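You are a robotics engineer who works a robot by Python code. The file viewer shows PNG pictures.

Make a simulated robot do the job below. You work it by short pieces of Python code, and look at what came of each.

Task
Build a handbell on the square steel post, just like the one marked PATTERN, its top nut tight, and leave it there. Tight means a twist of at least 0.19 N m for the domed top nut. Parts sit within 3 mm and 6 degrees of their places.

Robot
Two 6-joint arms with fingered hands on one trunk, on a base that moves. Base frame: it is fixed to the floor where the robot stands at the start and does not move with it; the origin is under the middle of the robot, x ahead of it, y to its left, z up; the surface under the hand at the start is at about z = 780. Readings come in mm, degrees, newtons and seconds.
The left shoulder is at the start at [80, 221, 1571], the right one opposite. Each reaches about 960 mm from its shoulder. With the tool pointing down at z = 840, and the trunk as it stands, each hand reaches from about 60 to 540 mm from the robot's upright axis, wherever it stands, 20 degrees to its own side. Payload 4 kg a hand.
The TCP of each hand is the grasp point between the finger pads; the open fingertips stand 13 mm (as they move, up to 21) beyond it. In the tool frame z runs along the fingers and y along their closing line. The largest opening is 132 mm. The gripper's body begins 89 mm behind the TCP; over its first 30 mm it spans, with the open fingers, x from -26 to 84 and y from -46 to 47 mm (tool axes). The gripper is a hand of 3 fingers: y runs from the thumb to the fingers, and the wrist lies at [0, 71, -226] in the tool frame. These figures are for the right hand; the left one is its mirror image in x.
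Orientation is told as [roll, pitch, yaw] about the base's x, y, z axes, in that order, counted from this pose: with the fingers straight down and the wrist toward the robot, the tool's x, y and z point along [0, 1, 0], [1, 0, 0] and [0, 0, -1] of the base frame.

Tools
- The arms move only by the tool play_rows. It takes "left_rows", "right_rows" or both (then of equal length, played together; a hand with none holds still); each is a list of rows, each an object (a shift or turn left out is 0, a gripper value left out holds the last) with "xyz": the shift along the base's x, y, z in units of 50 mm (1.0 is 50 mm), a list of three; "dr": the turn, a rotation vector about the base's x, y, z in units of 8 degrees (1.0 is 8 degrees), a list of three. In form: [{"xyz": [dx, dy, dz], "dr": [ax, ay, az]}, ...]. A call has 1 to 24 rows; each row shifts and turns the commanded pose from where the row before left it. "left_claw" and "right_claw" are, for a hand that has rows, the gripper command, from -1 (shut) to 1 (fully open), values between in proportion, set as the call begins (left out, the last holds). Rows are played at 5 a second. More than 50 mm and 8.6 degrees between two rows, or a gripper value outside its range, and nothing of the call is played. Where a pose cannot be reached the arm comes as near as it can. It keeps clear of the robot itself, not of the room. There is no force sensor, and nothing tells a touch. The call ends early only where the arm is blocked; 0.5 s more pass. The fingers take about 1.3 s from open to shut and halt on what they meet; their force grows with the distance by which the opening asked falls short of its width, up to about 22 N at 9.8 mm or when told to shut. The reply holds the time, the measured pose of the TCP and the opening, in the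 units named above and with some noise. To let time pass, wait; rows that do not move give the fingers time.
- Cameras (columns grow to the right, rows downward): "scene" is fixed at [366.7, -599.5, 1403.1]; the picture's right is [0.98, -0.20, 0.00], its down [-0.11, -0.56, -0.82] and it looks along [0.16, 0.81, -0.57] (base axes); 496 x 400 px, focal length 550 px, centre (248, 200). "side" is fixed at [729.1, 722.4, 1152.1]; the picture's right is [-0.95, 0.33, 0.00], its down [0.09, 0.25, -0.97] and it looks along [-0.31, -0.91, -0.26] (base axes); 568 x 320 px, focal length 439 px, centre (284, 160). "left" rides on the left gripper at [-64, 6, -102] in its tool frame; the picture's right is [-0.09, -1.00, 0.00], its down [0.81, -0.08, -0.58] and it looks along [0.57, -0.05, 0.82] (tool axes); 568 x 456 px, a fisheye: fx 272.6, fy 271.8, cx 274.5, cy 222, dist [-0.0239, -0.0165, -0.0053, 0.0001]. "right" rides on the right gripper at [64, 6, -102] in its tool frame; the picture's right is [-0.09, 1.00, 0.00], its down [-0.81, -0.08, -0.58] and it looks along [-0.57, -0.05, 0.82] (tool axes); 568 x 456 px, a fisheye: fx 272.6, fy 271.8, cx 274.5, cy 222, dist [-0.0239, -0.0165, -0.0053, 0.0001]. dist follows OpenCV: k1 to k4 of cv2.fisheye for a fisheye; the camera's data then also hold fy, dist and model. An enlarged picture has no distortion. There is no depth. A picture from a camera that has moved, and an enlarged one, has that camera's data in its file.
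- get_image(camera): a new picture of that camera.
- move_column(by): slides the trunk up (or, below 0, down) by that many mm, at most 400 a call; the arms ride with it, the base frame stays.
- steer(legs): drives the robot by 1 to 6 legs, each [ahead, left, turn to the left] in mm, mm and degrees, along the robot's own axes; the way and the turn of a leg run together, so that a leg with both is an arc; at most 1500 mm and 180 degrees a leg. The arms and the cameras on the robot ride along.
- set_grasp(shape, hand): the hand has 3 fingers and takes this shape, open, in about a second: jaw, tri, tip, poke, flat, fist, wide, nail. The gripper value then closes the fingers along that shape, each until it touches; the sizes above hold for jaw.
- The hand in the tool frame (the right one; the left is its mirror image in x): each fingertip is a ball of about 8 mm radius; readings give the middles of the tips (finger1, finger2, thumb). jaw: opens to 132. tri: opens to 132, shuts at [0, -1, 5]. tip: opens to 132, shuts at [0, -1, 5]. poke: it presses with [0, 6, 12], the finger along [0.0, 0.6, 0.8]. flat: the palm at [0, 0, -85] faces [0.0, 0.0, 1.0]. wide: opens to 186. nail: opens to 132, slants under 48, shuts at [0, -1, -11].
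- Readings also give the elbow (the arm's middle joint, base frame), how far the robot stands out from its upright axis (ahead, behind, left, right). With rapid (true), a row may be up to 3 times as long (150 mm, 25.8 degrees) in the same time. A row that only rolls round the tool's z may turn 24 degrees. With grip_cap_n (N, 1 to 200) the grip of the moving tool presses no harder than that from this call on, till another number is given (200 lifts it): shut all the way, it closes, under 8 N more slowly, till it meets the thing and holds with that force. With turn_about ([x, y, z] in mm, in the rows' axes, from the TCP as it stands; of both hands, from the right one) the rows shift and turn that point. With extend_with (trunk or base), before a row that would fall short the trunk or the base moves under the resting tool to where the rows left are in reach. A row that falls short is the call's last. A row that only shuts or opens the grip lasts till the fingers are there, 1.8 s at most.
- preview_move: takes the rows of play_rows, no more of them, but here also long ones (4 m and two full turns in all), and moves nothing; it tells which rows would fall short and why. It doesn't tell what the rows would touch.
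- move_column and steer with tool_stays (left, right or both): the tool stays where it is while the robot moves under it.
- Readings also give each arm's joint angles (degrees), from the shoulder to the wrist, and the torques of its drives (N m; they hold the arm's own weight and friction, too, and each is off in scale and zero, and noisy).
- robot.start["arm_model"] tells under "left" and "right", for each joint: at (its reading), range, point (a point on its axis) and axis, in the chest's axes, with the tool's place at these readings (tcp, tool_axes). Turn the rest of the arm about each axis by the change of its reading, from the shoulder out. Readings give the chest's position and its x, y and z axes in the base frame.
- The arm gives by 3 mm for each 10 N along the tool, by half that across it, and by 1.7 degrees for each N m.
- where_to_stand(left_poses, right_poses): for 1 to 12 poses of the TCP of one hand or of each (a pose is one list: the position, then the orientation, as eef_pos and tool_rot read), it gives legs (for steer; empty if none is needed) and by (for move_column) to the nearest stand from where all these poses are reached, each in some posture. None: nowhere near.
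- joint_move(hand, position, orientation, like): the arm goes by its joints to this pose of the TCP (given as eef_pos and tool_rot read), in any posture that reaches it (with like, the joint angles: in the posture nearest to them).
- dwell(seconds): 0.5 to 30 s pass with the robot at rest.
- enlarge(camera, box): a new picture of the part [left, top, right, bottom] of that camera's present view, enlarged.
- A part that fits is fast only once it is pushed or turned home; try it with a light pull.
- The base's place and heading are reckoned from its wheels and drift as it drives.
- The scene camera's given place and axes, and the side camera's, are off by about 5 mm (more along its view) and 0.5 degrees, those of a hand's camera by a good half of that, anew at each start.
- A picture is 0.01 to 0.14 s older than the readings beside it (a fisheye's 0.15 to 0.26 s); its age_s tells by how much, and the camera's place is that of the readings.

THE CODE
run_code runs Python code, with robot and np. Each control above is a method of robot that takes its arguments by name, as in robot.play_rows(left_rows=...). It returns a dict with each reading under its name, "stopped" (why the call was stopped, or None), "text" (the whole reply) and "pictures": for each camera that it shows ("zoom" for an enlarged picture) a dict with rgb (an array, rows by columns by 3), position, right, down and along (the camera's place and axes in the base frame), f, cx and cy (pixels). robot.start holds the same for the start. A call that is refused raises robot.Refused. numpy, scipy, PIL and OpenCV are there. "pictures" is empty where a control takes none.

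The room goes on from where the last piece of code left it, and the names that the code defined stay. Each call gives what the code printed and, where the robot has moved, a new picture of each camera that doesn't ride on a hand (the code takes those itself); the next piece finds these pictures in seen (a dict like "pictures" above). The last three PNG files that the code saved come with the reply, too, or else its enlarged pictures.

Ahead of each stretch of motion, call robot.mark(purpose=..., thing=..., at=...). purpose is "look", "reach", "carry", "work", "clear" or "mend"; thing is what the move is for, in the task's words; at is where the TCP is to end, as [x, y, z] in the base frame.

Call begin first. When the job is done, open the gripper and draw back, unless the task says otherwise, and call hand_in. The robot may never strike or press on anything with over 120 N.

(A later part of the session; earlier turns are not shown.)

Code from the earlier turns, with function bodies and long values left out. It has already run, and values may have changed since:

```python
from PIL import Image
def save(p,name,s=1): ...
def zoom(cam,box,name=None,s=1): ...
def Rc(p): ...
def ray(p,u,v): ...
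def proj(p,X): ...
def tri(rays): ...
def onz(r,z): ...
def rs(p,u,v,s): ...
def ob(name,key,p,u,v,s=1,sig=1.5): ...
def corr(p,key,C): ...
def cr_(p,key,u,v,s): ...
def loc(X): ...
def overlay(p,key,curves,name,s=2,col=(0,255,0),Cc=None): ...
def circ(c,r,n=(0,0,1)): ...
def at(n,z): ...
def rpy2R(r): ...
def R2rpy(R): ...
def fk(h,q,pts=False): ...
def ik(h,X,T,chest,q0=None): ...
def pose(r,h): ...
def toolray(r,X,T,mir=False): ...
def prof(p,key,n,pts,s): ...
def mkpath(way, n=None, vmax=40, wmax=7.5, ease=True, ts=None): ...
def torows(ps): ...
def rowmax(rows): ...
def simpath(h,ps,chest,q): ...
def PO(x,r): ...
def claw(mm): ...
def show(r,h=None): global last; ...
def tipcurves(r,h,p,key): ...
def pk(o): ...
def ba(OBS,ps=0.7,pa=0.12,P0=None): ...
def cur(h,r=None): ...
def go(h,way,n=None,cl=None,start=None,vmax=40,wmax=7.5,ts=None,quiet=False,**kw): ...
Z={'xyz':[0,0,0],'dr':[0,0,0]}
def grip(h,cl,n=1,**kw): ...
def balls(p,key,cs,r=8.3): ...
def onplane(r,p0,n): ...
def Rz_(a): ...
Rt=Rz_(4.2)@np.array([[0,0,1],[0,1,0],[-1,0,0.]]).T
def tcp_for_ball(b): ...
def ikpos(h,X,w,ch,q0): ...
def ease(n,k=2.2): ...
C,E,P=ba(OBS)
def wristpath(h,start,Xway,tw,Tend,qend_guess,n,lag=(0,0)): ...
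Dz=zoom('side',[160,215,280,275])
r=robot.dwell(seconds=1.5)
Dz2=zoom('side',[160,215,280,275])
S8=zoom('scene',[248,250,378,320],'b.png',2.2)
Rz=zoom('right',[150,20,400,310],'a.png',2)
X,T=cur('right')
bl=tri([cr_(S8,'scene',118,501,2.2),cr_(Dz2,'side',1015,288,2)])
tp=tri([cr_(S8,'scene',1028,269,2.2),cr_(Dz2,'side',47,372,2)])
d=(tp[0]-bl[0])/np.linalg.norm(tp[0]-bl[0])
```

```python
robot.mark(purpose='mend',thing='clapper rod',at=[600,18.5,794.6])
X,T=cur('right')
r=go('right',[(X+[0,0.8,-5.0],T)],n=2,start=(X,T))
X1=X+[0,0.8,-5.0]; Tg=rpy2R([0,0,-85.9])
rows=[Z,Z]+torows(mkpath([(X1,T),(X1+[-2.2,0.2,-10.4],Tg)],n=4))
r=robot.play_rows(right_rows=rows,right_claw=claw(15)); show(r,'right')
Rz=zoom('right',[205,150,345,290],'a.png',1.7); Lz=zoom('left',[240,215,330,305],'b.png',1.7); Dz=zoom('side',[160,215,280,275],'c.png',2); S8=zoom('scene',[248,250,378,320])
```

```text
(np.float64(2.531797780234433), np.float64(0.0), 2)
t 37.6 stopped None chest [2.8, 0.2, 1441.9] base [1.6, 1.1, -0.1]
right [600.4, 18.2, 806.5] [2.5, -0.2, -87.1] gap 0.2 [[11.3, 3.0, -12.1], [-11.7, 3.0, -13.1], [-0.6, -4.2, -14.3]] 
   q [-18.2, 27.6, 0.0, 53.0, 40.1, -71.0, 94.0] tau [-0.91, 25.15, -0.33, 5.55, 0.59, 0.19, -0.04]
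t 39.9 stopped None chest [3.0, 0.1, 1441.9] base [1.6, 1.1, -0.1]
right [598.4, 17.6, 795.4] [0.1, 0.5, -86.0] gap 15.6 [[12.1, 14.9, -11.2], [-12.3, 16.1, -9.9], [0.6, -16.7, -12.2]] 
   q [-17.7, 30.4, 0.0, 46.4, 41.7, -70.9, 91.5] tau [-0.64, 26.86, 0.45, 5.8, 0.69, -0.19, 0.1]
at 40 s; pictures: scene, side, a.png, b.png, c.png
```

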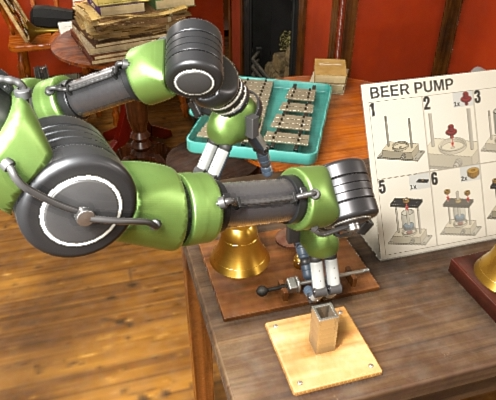

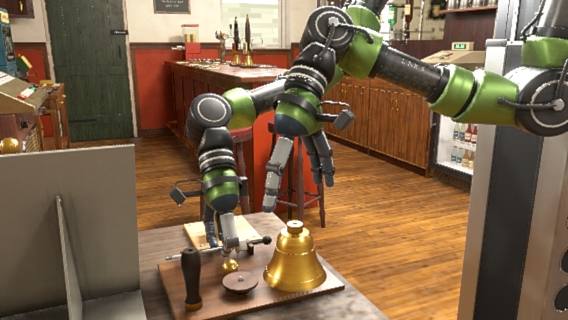

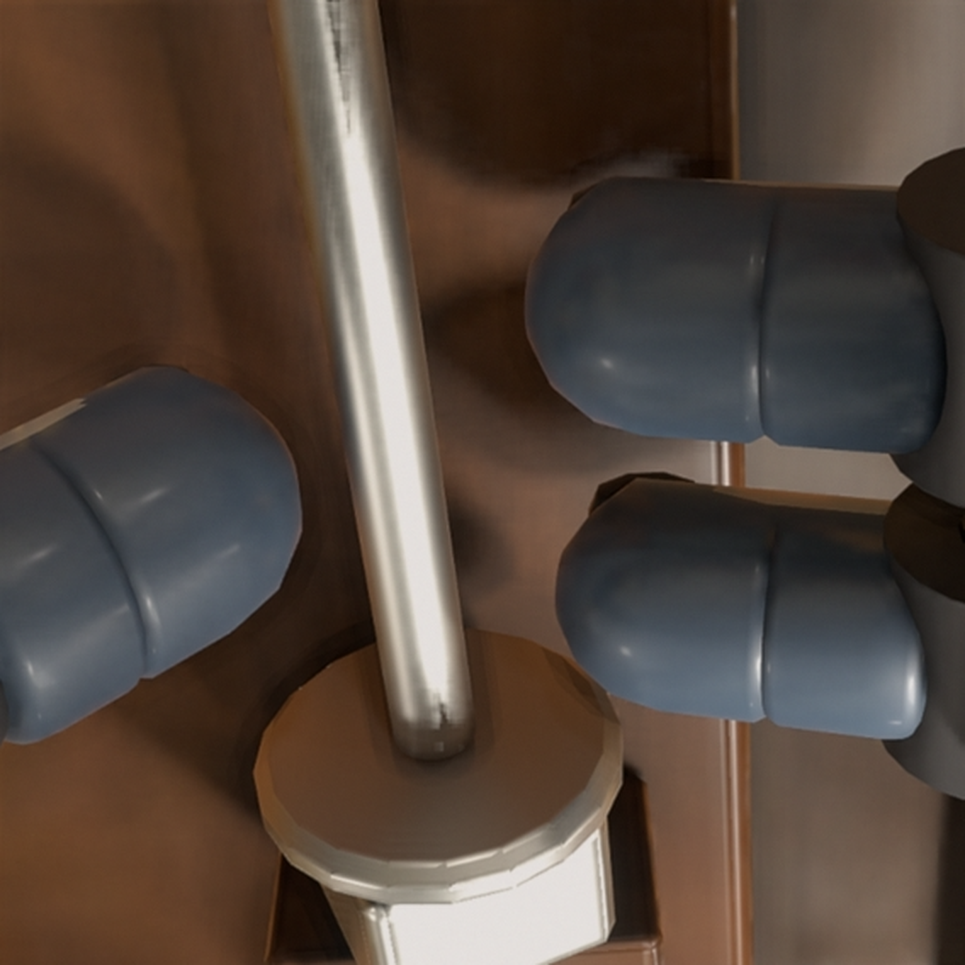

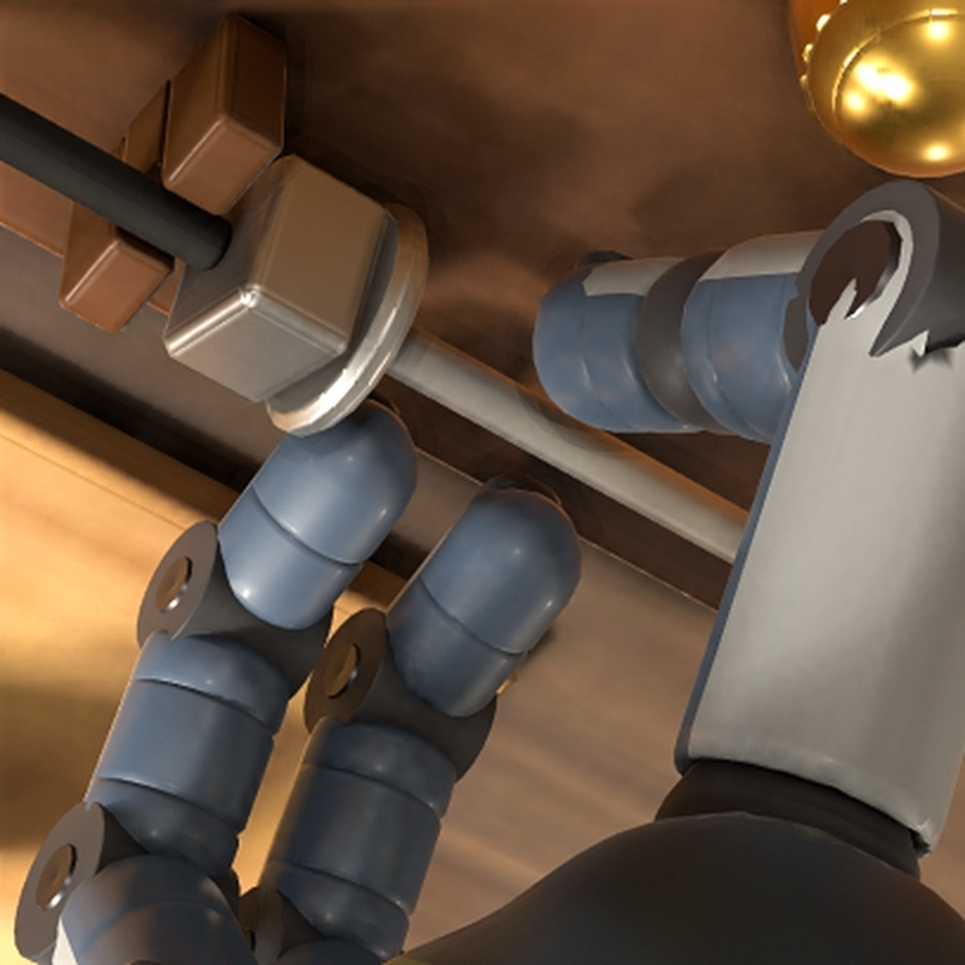

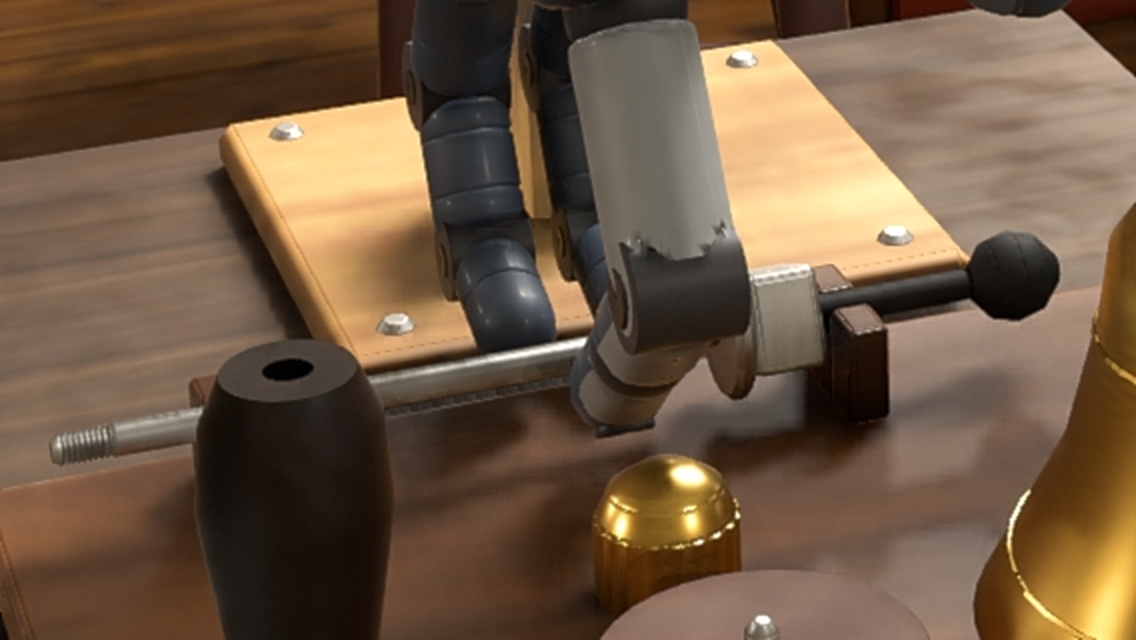

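```python
save(S8,'a.png',2.2)
def linetri(obs):
    # obs: list of (picture,key,[(u,v),(u,v)],s) -> 3D line from planes
    N=[];B=[]
    for p,key,qs,s_ in obs:
        (o,d1),(o,d2)=[cr_(p,key,*q,s_) for q in qs]; n=np.cross(d1,d2); n/=np.linalg.norm(n); N.append(n);B.append(n@o)
    N=np.array(N);B=np.array(B); u,sv,vt=np.linalg.svd(N); dd=vt[2]
    return N,B,dd
N,B,dd=linetri([(Rz,'right',[(325,0),(431,730)],1.7),(Lz,'left',[(410,359),(730,529)],1.7),(Dz,'side',[(115,438),(960,284)],2)])
def online(N,B,axis,val):
    e=np.zeros(3);e[axis]=1; x=np.linalg.lstsq(np.vstack([N,100*e]),np.r_[B,100*val],rcond=None)[0]; return x,N@x-B
print(dd,online(N,B,0,586),online(N,B,0,598),online(N,B,0,610))
f1=tri([cr_(Lz,'left',512,557,1.7),cr_(Rz,'right',655,308,1.7),cr_(Dz,'side',512,318,2)])
f2=tri([cr_(Lz,'left',349,468,1.7),cr_(Rz,'right',673,594,1.7)])
th=tri([cr_(Lz,'left',612,346,1.7),cr_(Rz,'right',172,500,1.7),cr_(Dz,'side',617,380,2)])
print(f1,f2,th)
cs_=[f1[0],f2[0],th[0]]
overlay(Lz,'left',balls(Lz,'left',cs_,8),'b.png',1.7); overlay(Dz,'side',balls(Dz,'side',cs_,8),'c.png',2)
```

```text
[ 1.    0.08 -0.01] (array([586.  ,  19.17, 805.5 ]), array([-0.09, -0.17, -0.12])) (array([598.  ,  20.12, 805.38]), array([-0.01, -0.02, -0.01])) (array([610.  ,  21.06, 805.27]), array([0.06, 0.13, 0.09]))
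(array([611.  ,   3.61, 805.72]), array([0.49, 0.34, 0.56])) (array([588.29,   1.58, 804.57]), array([0.03, 0.03])) (array([597.48,  34.52, 805.91]), array([0.27, 0.31, 0.06]))
at 40 s; pictures: a.png, b.png, c.png
```

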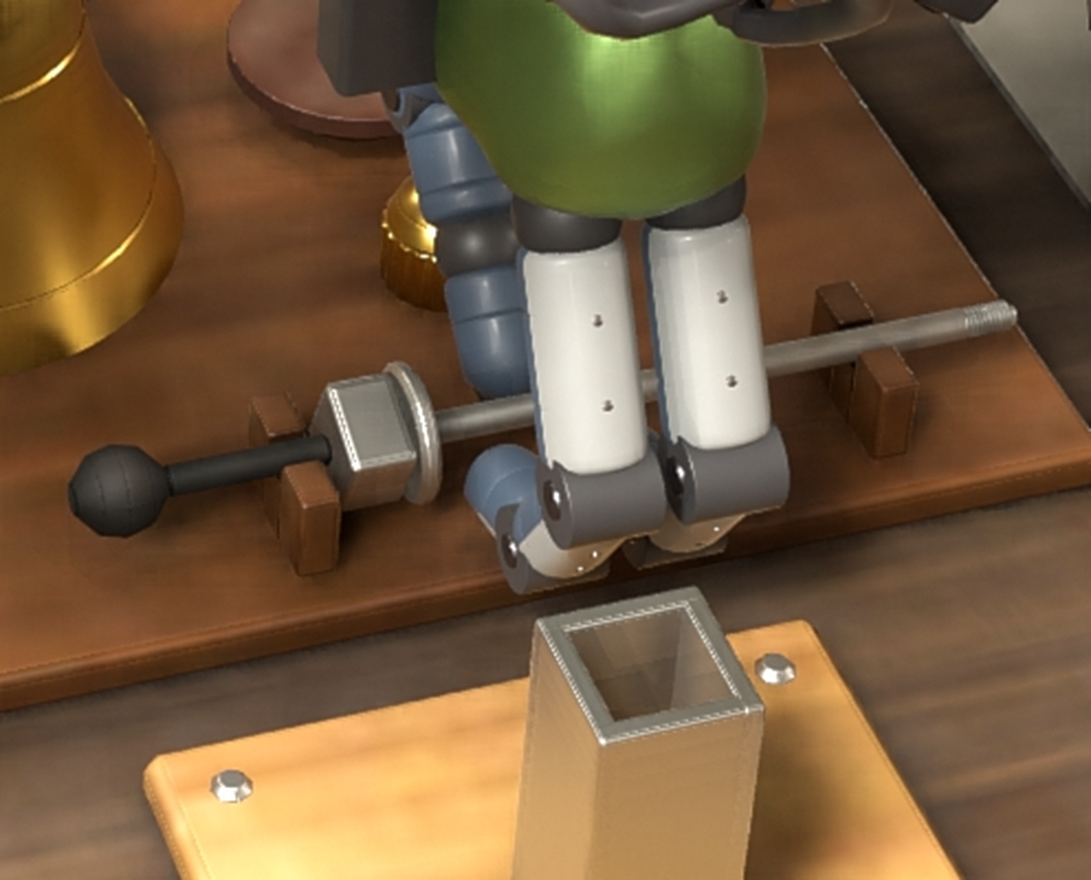

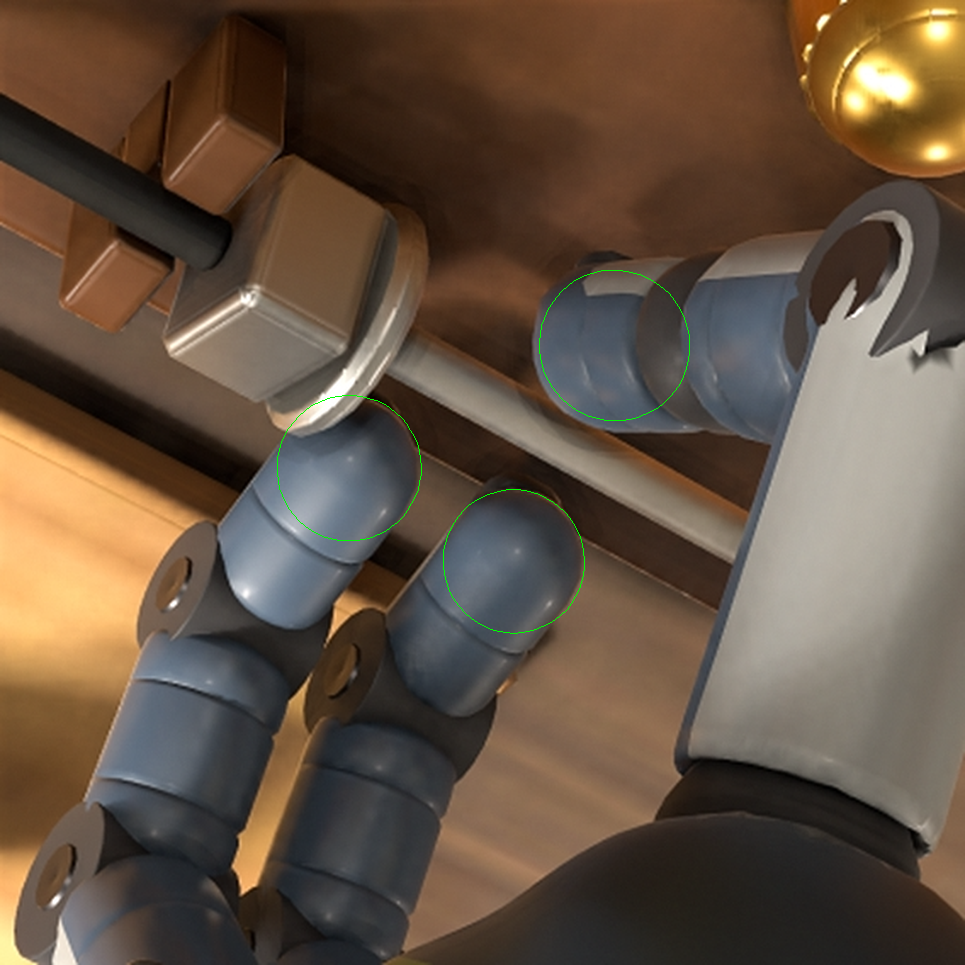

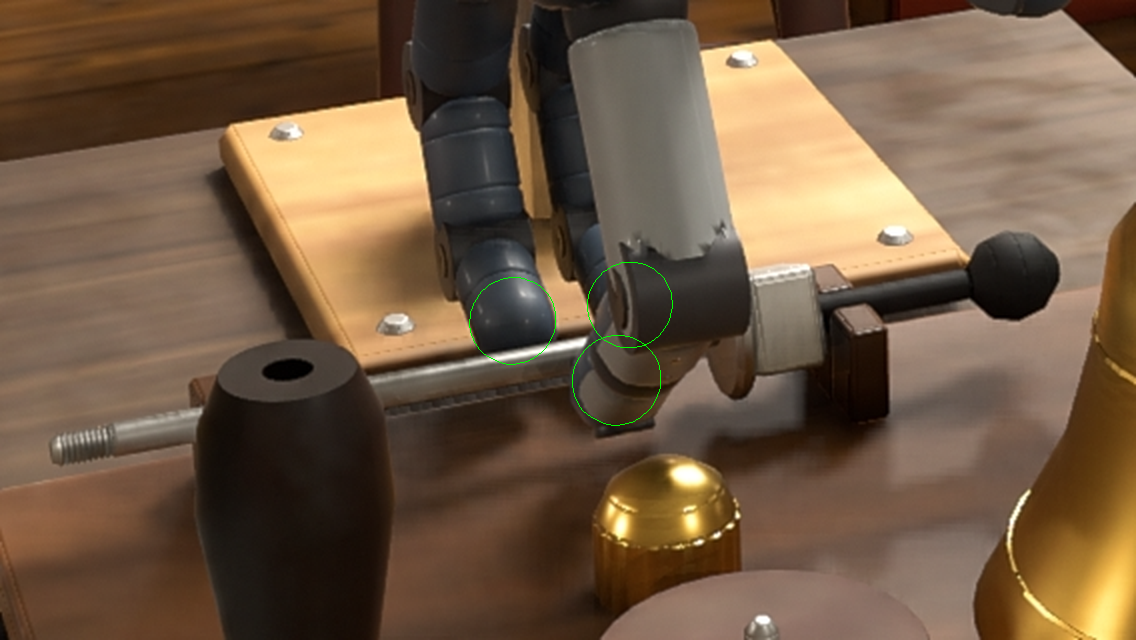

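```python
robot.mark(purpose='mend',thing='clapper rod',at=[594.6,18.8,794.6])
r=robot.play_rows(right_rows=[{'xyz':[-1.9/50,0.45/50,-0.4/50],'dr':[0,0,0]}]*2); show(r,'right')
Rz0=zoom('right',[205,150,345,290]); Lz0=zoom('left',[240,215,330,305])
r=grip('right',-1,n=3,grip_cap_n=18)
Rz=zoom('right',[205,150,345,290],'a.png',1.7); Lz=zoom('left',[240,215,330,305],'b.png',1.7); Dz=zoom('side',[160,215,280,275],'c.png',2)
```

```text
t 40.6 stopped None chest [2.8, 0.1, 1441.9] base [1.6, 1.1, -0.1]
right [594.9, 19.7, 794.1] [0.1, 0.3, -86.0] gap 15.6 [[12.1, 14.9, -11.2], [-12.3, 16.1, -9.9], [0.6, -16.7, -12.2]] 
   q [-18.0, 29.6, 0.0, 47.6, 41.5, -71.0, 92.0] tau [-0.83, 25.78, 0.07, 4.97, 0.58, -0.11, 0.05]
t 42.0 stopped None chest [3.0, 0.2, 1441.9] base [1.6, 1.1, -0.1]
right [594.9, 19.8, 793.9] [0.1, 0.3, -85.9] gap 2.4 [[12.0, 7.8, -11.3], [-12.3, 7.7, -11.3], [0.3, -9.3, -14.0]] 
   q [-18.0, 29.6, 0.0, 47.5, 41.6, -71.0, 92.0] tau [0.28, 26.63, 0.15, 5.72, 0.72, 0.05, 0.03]
at 42 s; pictures: scene, side, a.png, b.png, c.png
```

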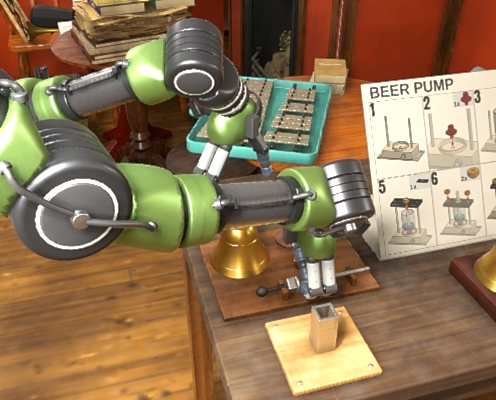

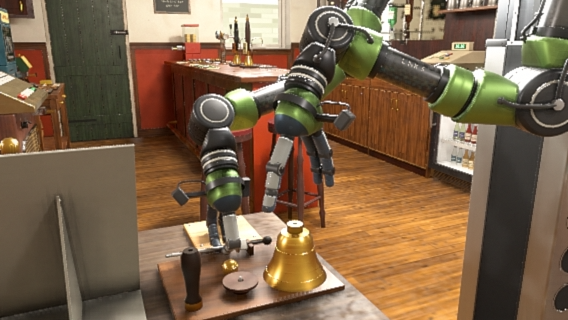

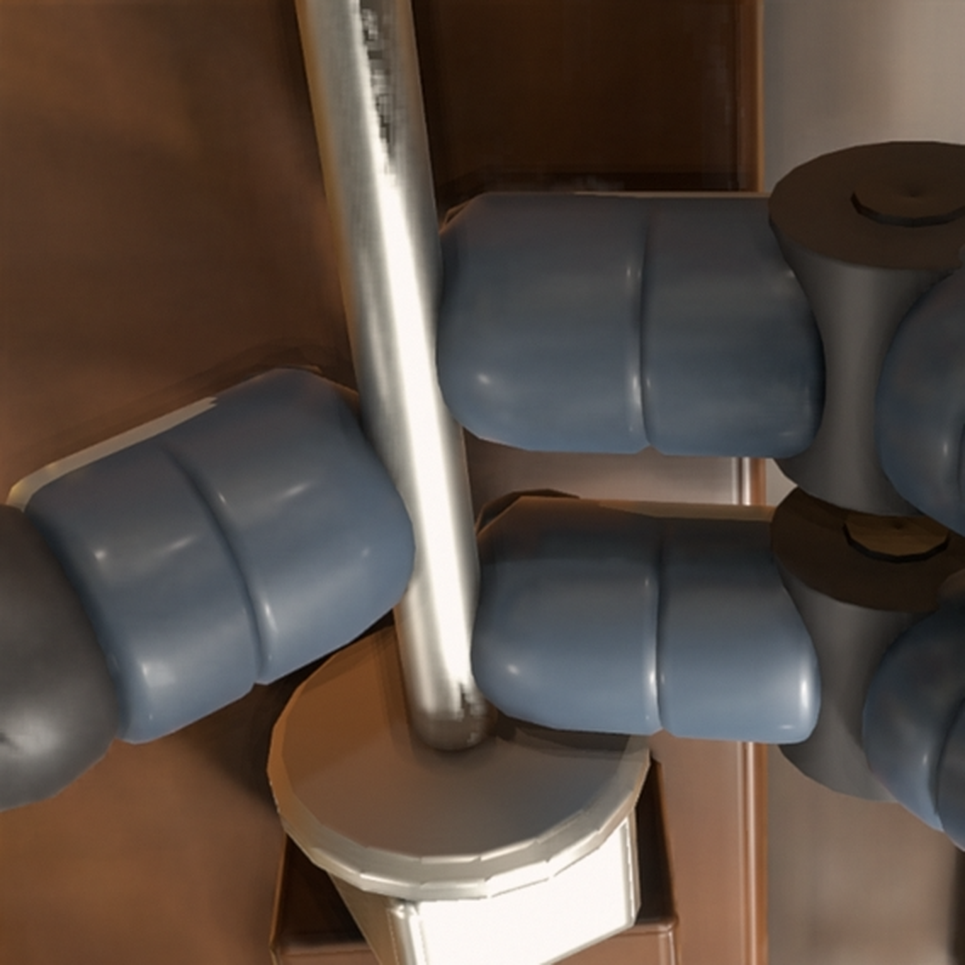

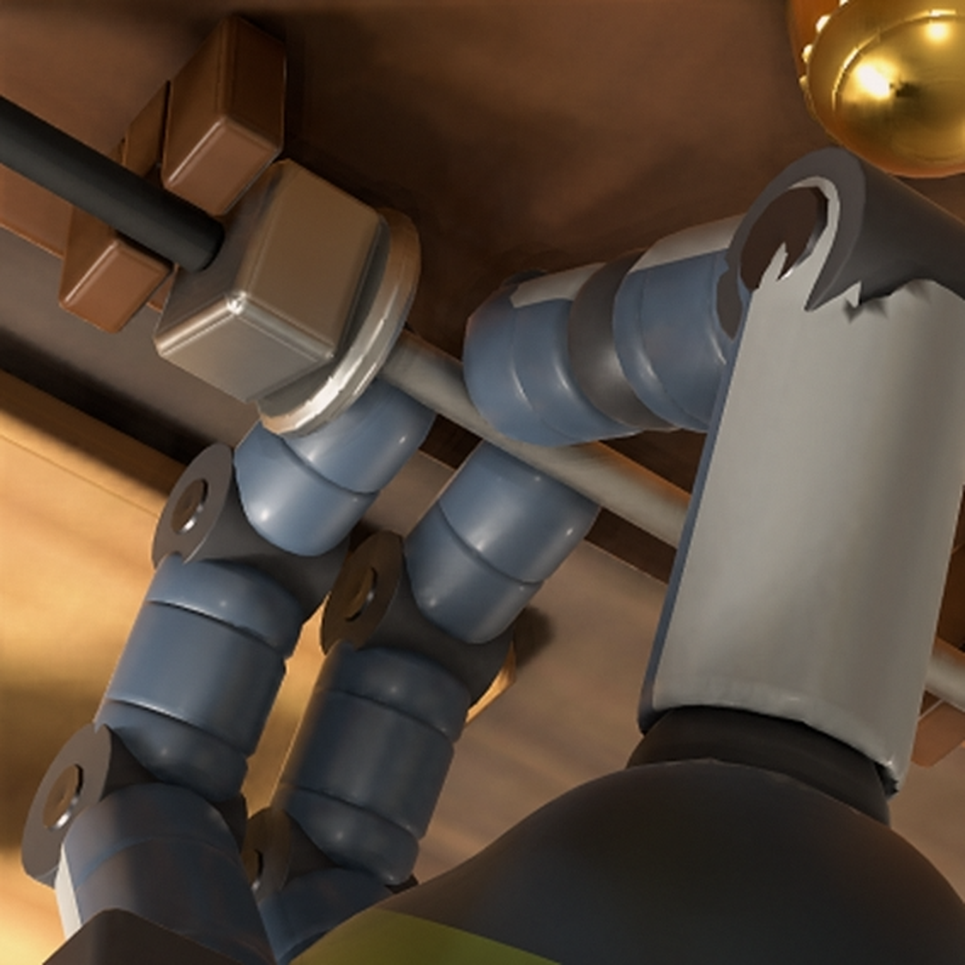

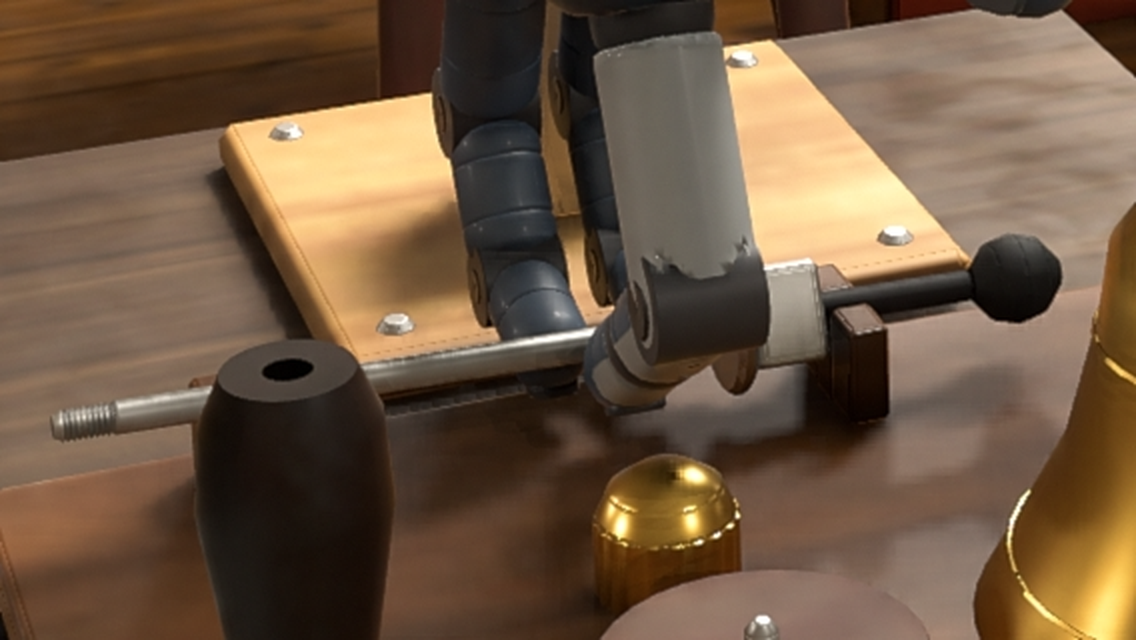

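```python
robot.mark(purpose='carry',thing='clapper rod',at=[595,19.7,802])
X,T=cur('right')
r=go('right',[(X+[0.8,0,8],T)],n=3,start=(X,T))
Ra1=zoom('right',[205,170,345,330],'a.png',1.7); Dz=zoom('side',[160,215,280,275])
r=robot.dwell(seconds=1.0); show(r,'right')
Ra2=zoom('right',[205,170,345,330],'b.png',1.7); Dz2=zoom('side',[160,215,280,275])
Image.fromarray(np.vstack([Dz['rgb'],Dz2['rgb']])).resize((1136,1280),Image.LANCZOS).save('c.png')
```

```text
(np.float64(4.435807170701602), np.float64(0.0), 3)
t 43.0 stopped None chest [3.0, 0.1, 1441.9] base [1.6, 1.1, -0.1]
right [595.8, 19.5, 802.3] [0.2, 0.3, -85.9] gap 2.4 [[12.0, 7.8, -11.3], [-12.3, 7.7, -11.3], [0.3, -9.3, -14.0]] 
   q [-18.0, 29.2, 0.0, 49.4, 41.2, -72.2, 92.9] tau [-0.77, 25.82, 0.03, 5.83, 0.67, -0.11, 0.13]
t 44.0 stopped None chest [3.0, 0.1, 1441.9] base [1.6, 1.1, -0.1]
right [595.6, 19.5, 802.1] [0.1, 0.3, -85.9] gap 2.0 [[12.0, 7.8, -11.3], [-12.3, 7.7, -11.3], [0.6, -8.9, -12.6]] 
   q [-18.0, 29.2, 0.0, 49.4, 41.2, -72.2, 93.0] tau [-0.43, 26.92, 0.13, 6.61, 0.66, 0.01, 0.04]
at 44 s; pictures: scene, side, a.png, b.png, c.png
```

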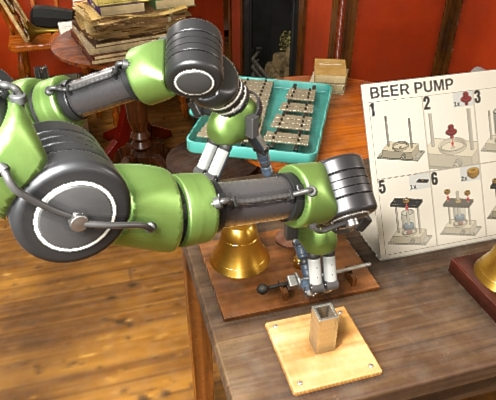

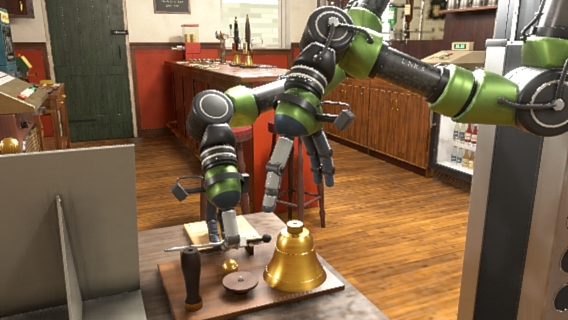

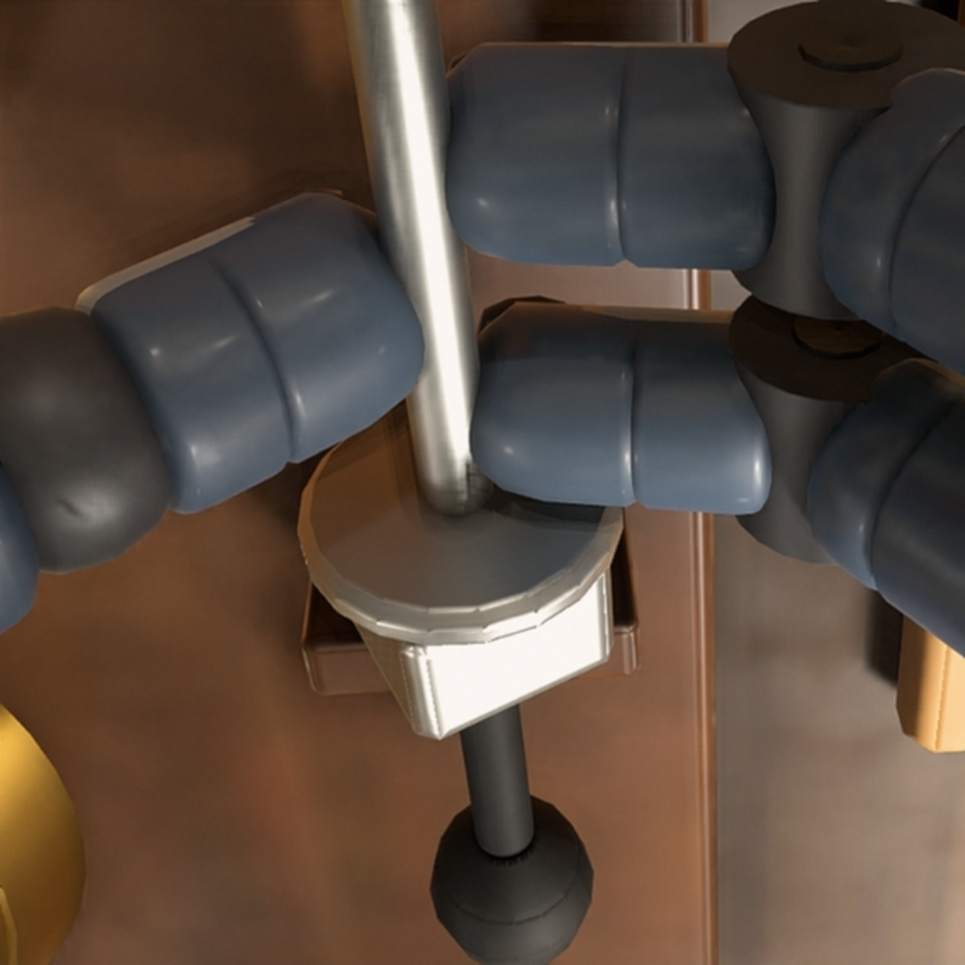

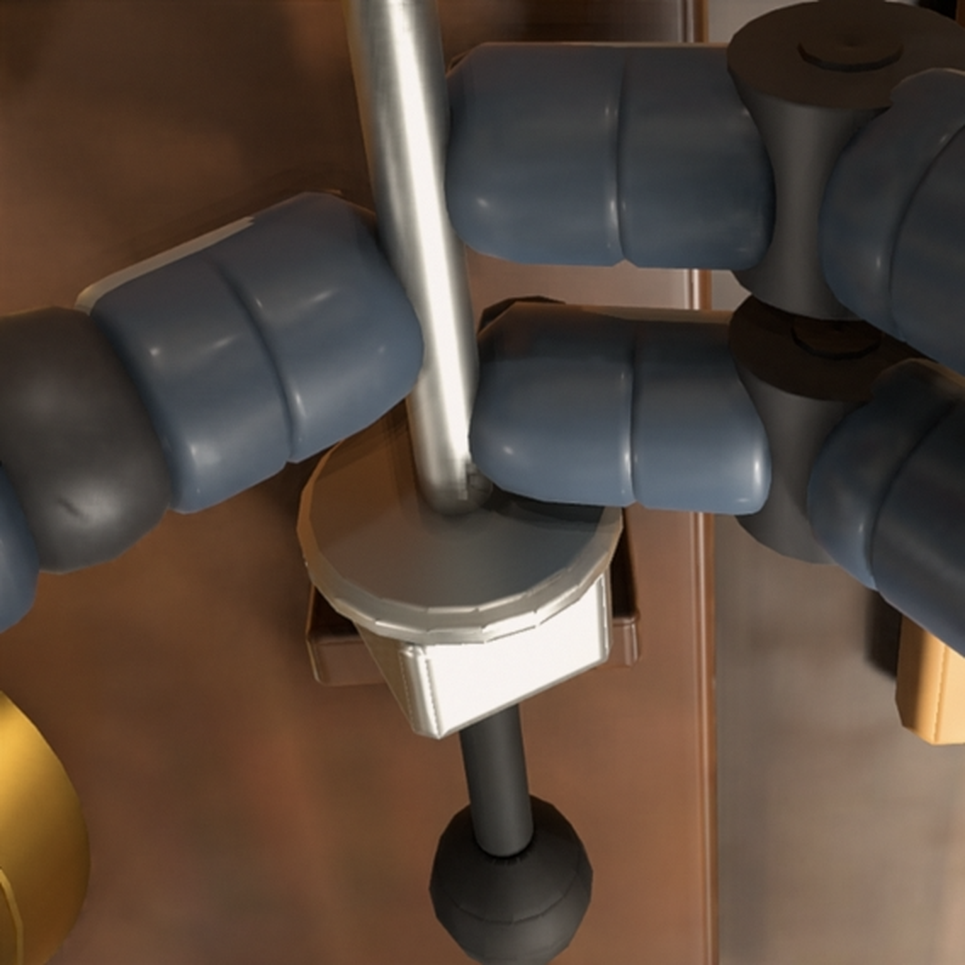

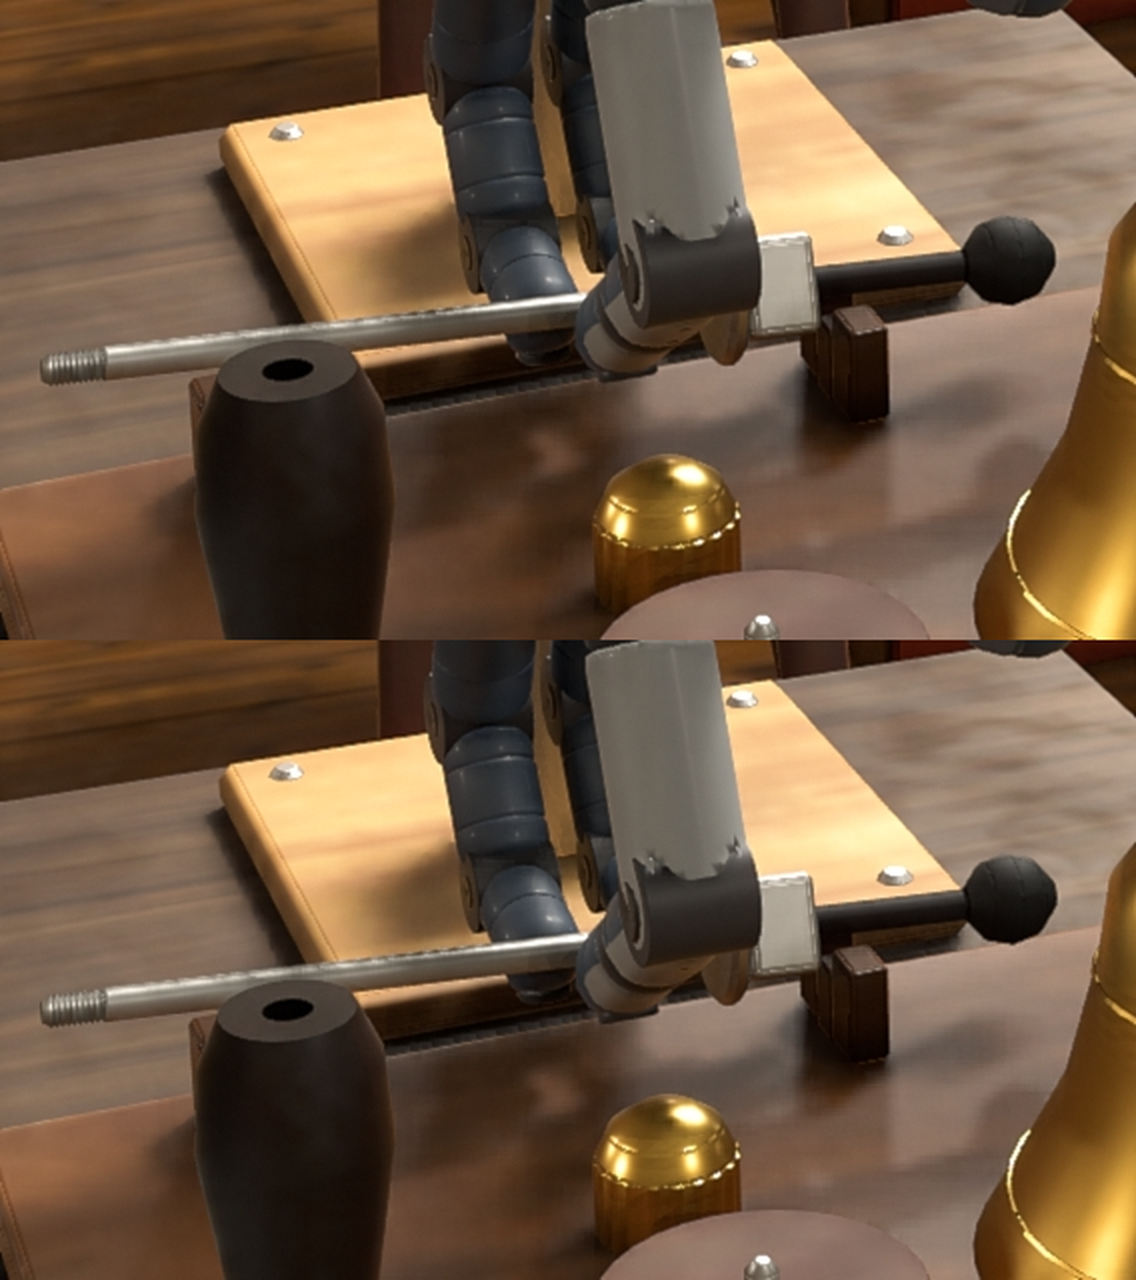

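```python
S6=zoom('scene',[248,245,378,315],'a.png',2.2)
L8=zoom('left',[195,205,305,315],'b.png',2)
R11=zoom('right',[225,210,345,330],'c.png',2)
```

```text
at 44 s; pictures: a.png, b.png, c.png
```

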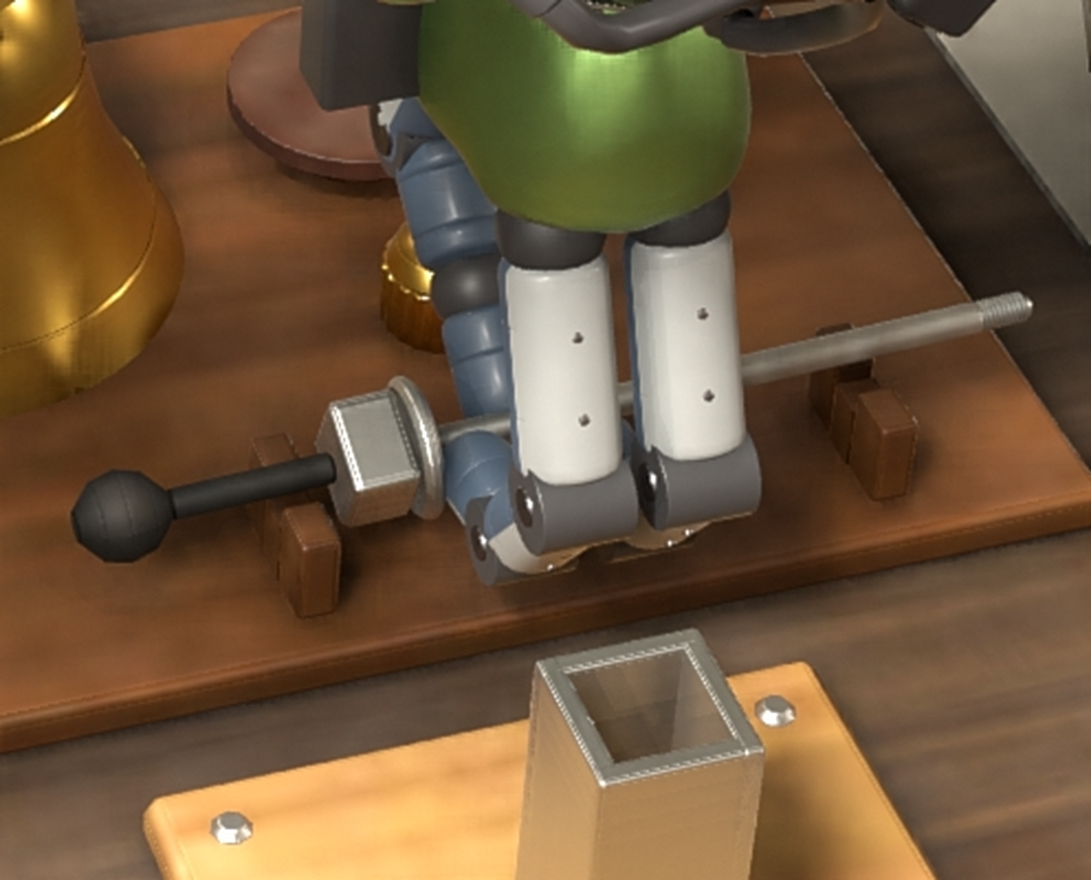

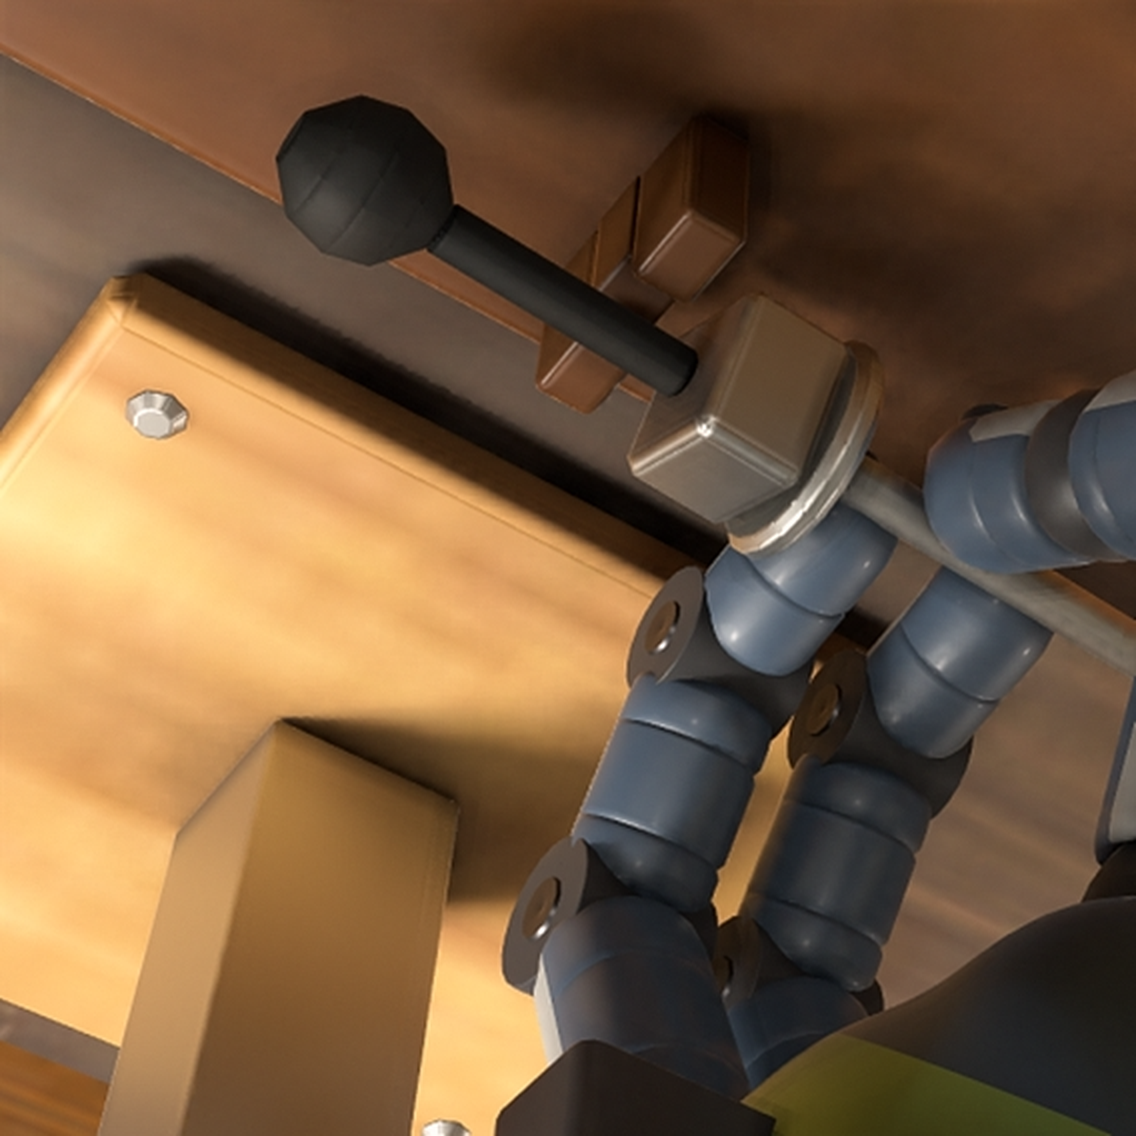

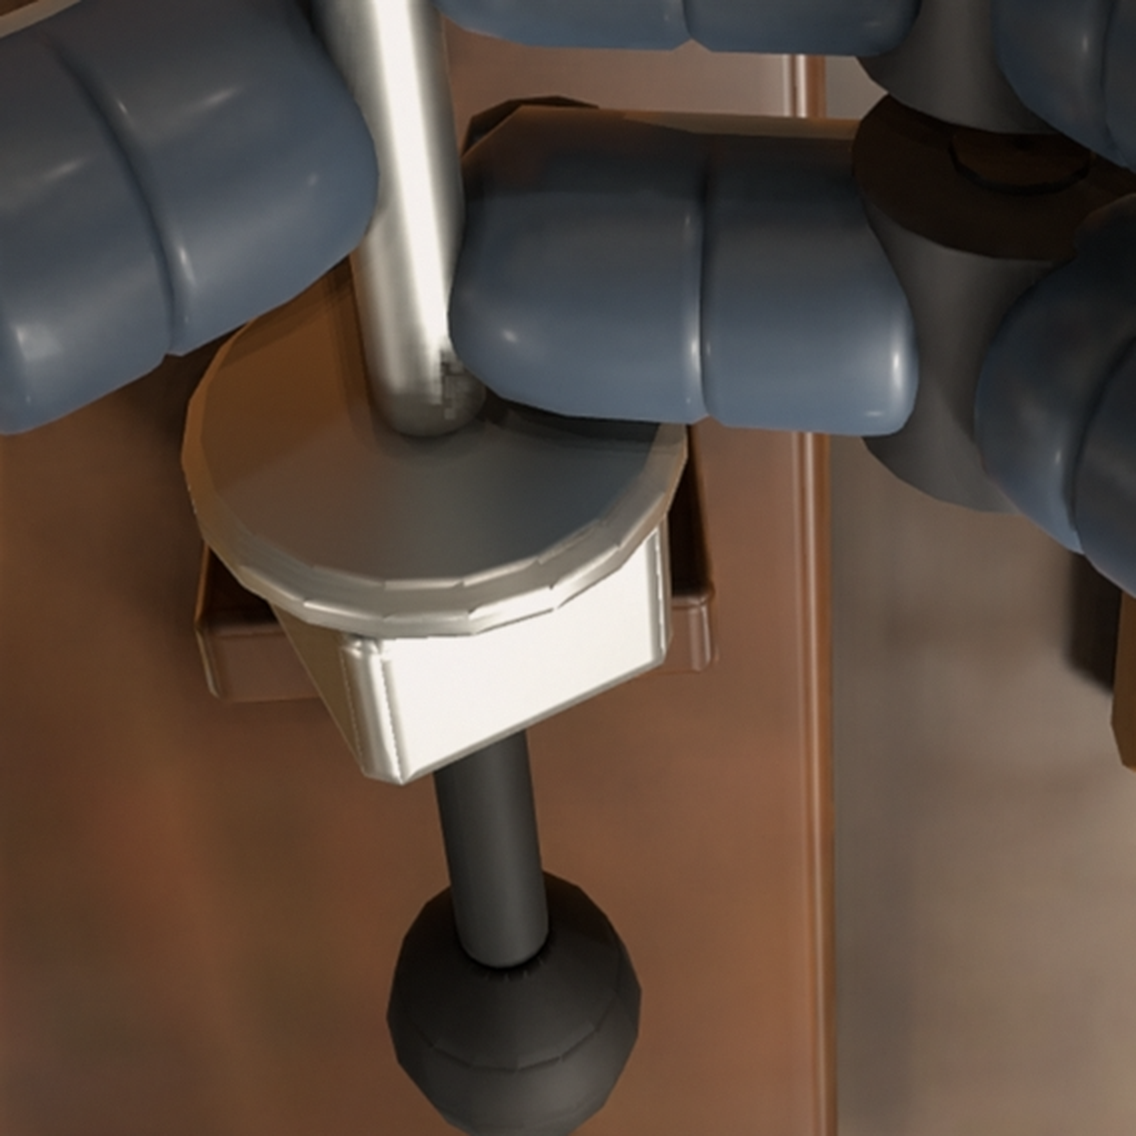

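```python
bl=tri([cr_(S6,'scene',122,516,2.2),cr_(Dz2,'side',1009,260,2),cr_(L8,'left',365,181,2),cr_(R11,'right',514,1008,2)]); tp=tri([cr_(S6,'scene',1032,304,2.2),cr_(Dz2,'side',40,371,2)])
print(bl,tp,np.linalg.norm(tp[0]-bl[0]))
d=(tp[0]-bl[0])/np.linalg.norm(tp[0]-bl[0]); print(d,np.degrees(np.arcsin(d[2])),np.degrees(np.arctan2(d[1],d[0])))
ey=np.cross([0,0,1],d); ey/=np.linalg.norm(ey); ez=np.cross(d,ey)
A=tri([cr_(S6,'scene',331,405,2.2),cr_(L8,'left',703,428,2),cr_(R11,'right',393,781,2)]); B=tri([cr_(S6,'scene',358,490,2.2),cr_(L8,'left',633,465,2),cr_(R11,'right',665,658,2)])
ang=[]
for k,a0 in ((A,45),(B,135)):
    v=np.array([d,ey,ez])@(k[0]-bl[0]); print(v,k[1],np.degrees(np.arctan2(v[2],v[1]))-a0); ang.append(np.degrees(np.arctan2(v[2],v[1]))-a0)
for p,key,q1,q2,s_ in [(R11,'right',(405,782),(660,662),2),(L8,'left',(757,297),(703,428),2)]:
    a_,b_=[np.array([ey,ez])@(onplane(cr_(p,key,*q,s_),bl[0]+42.3*d,d)-bl[0]) for q in (q1,q2)]
    ang.append(np.degrees(np.arctan2(*(a_-b_)[::-1]))%90)
print(ang); ro=np.radians(np.mean(ang))
X,T=cur('right')
Rb=np.array([d,ey*np.cos(ro)+ez*np.sin(ro),-ey*np.sin(ro)+ez*np.cos(ro)]).T
rod_t=(T.T@(bl[0]-X),T.T@Rb); print(rod_t)
Tp=Rt@rod_t[1].T
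post=np.array([P[f'pc{i}'] for i in range(4)]).mean(0); print(post)
Xp=tcp_for_ball(post+[0,0,19]); print(Xp,R2rpy(Tp))
ps=wristpath('right',(X,T),[X+[0,-2,46],[587,-48,950],[588,-86,960],Xp],[0,0.2,0.62,0.85,1],Tp,[-31,-11,0,91,67,17,26],24,lag=(0.3,0))
print(np.array([x_+T_@rod_t[0] for x_,T_ in ps]).round(0).tolist())
rows=torows(ps); print(rowmax(rows))
assert rowmax(rows)[1]<8.5 and max(ang)-min(ang)<8
robot.mark(purpose='carry',thing='clapper rod',at=[float(v) for v in Xp])
r=robot.play_rows(right_rows=rows); show(r,'right')
S7=zoom('scene',[270,205,390,335],'a.png',2.4)
D7=zoom('side',[160,95,280,225],'b.png',2.6)
R12=zoom('right',[205,195,365,355],'c.png',2)
```

```text
(array([516.88,  14.23, 809.41]), array([0.12, 0.62, 0.37, 0.64])) (array([698.07,  25.52, 819.68]), array([0.23, 0.23])) 181.8380091978784
[1.   0.06 0.06] 3.237014568053555 3.5630475712786955
[42.07  3.7  11.97] [0.07 0.26 0.23] 27.798181376136853
[ 42.07 -11.25   4.28] [0.23 0.59 0.57] 24.153464708608
[np.float64(27.798181376136853), np.float64(24.153464708608), np.float64(26.66765886390159), np.float64(27.37060607389671)]
(array([-78.97,  -0.49,  -7.83]), array([[ 1.  , -0.02, -0.05],
       [ 0.01, -0.9 ,  0.44],
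       [-0.05, -0.44, -0.9 ]]))
[579.66 -93.81 856.06]
[591.01 -98.15 953.48] [  86.86   -0.52 -111.97]
[[517.0, 14.0, 809.0], [517.0, 14.0, 810.0], [517.0, 14.0, 813.0], [517.0, 14.0, 817.0], [517.0, 14.0, 821.0], [518.0, 14.0, 826.0], [520.0, 14.0, 830.0], [522.0, 13.0, 836.0], [524.0, 10.0, 842.0], [527.0, 5.0, 850.0], [530.0, -1.0, 858.0], [533.0, -8.0, 866.0], [536.0, -16.0, 873.0], [540.0, -24.0, 879.0], [544.0, -31.0, 883.0], [548.0, -39.0, 884.0], [552.0, -47.0, 884.0], [557.0, -56.0, 885.0], [561.0, -64.0, 885.0], [565.0, -72.0, 885.0], [569.0, -79.0, 883.0], [573.0, -85.0, 881.0], [577.0, -90.0, 878.0], [579.0, -93.0, 876.0], [580.0, -94.0, 875.0]]
(np.float64(16.319013126784363), np.float64(6.072603649664724), 24)
t 49.1 stopped None chest [1.8, 0.6, 1441.6] base [1.6, 1.1, -0.1]
right [589.9, -97.9, 954.3] [86.4, -0.3, -112.0] gap 1.6 [[12.4, 7.2, -11.9], [-12.0, 7.4, -11.7], [0.6, -9.7, -12.0]] 
   q [-27.3, -9.3, 0.0, 89.6, 53.8, 11.5, 39.3] tau [-0.08, 10.7, 0.16, 6.55, -0.43, 1.0, -0.19]
at 49 s; pictures: scene, side, a.png, b.png, c.png
```

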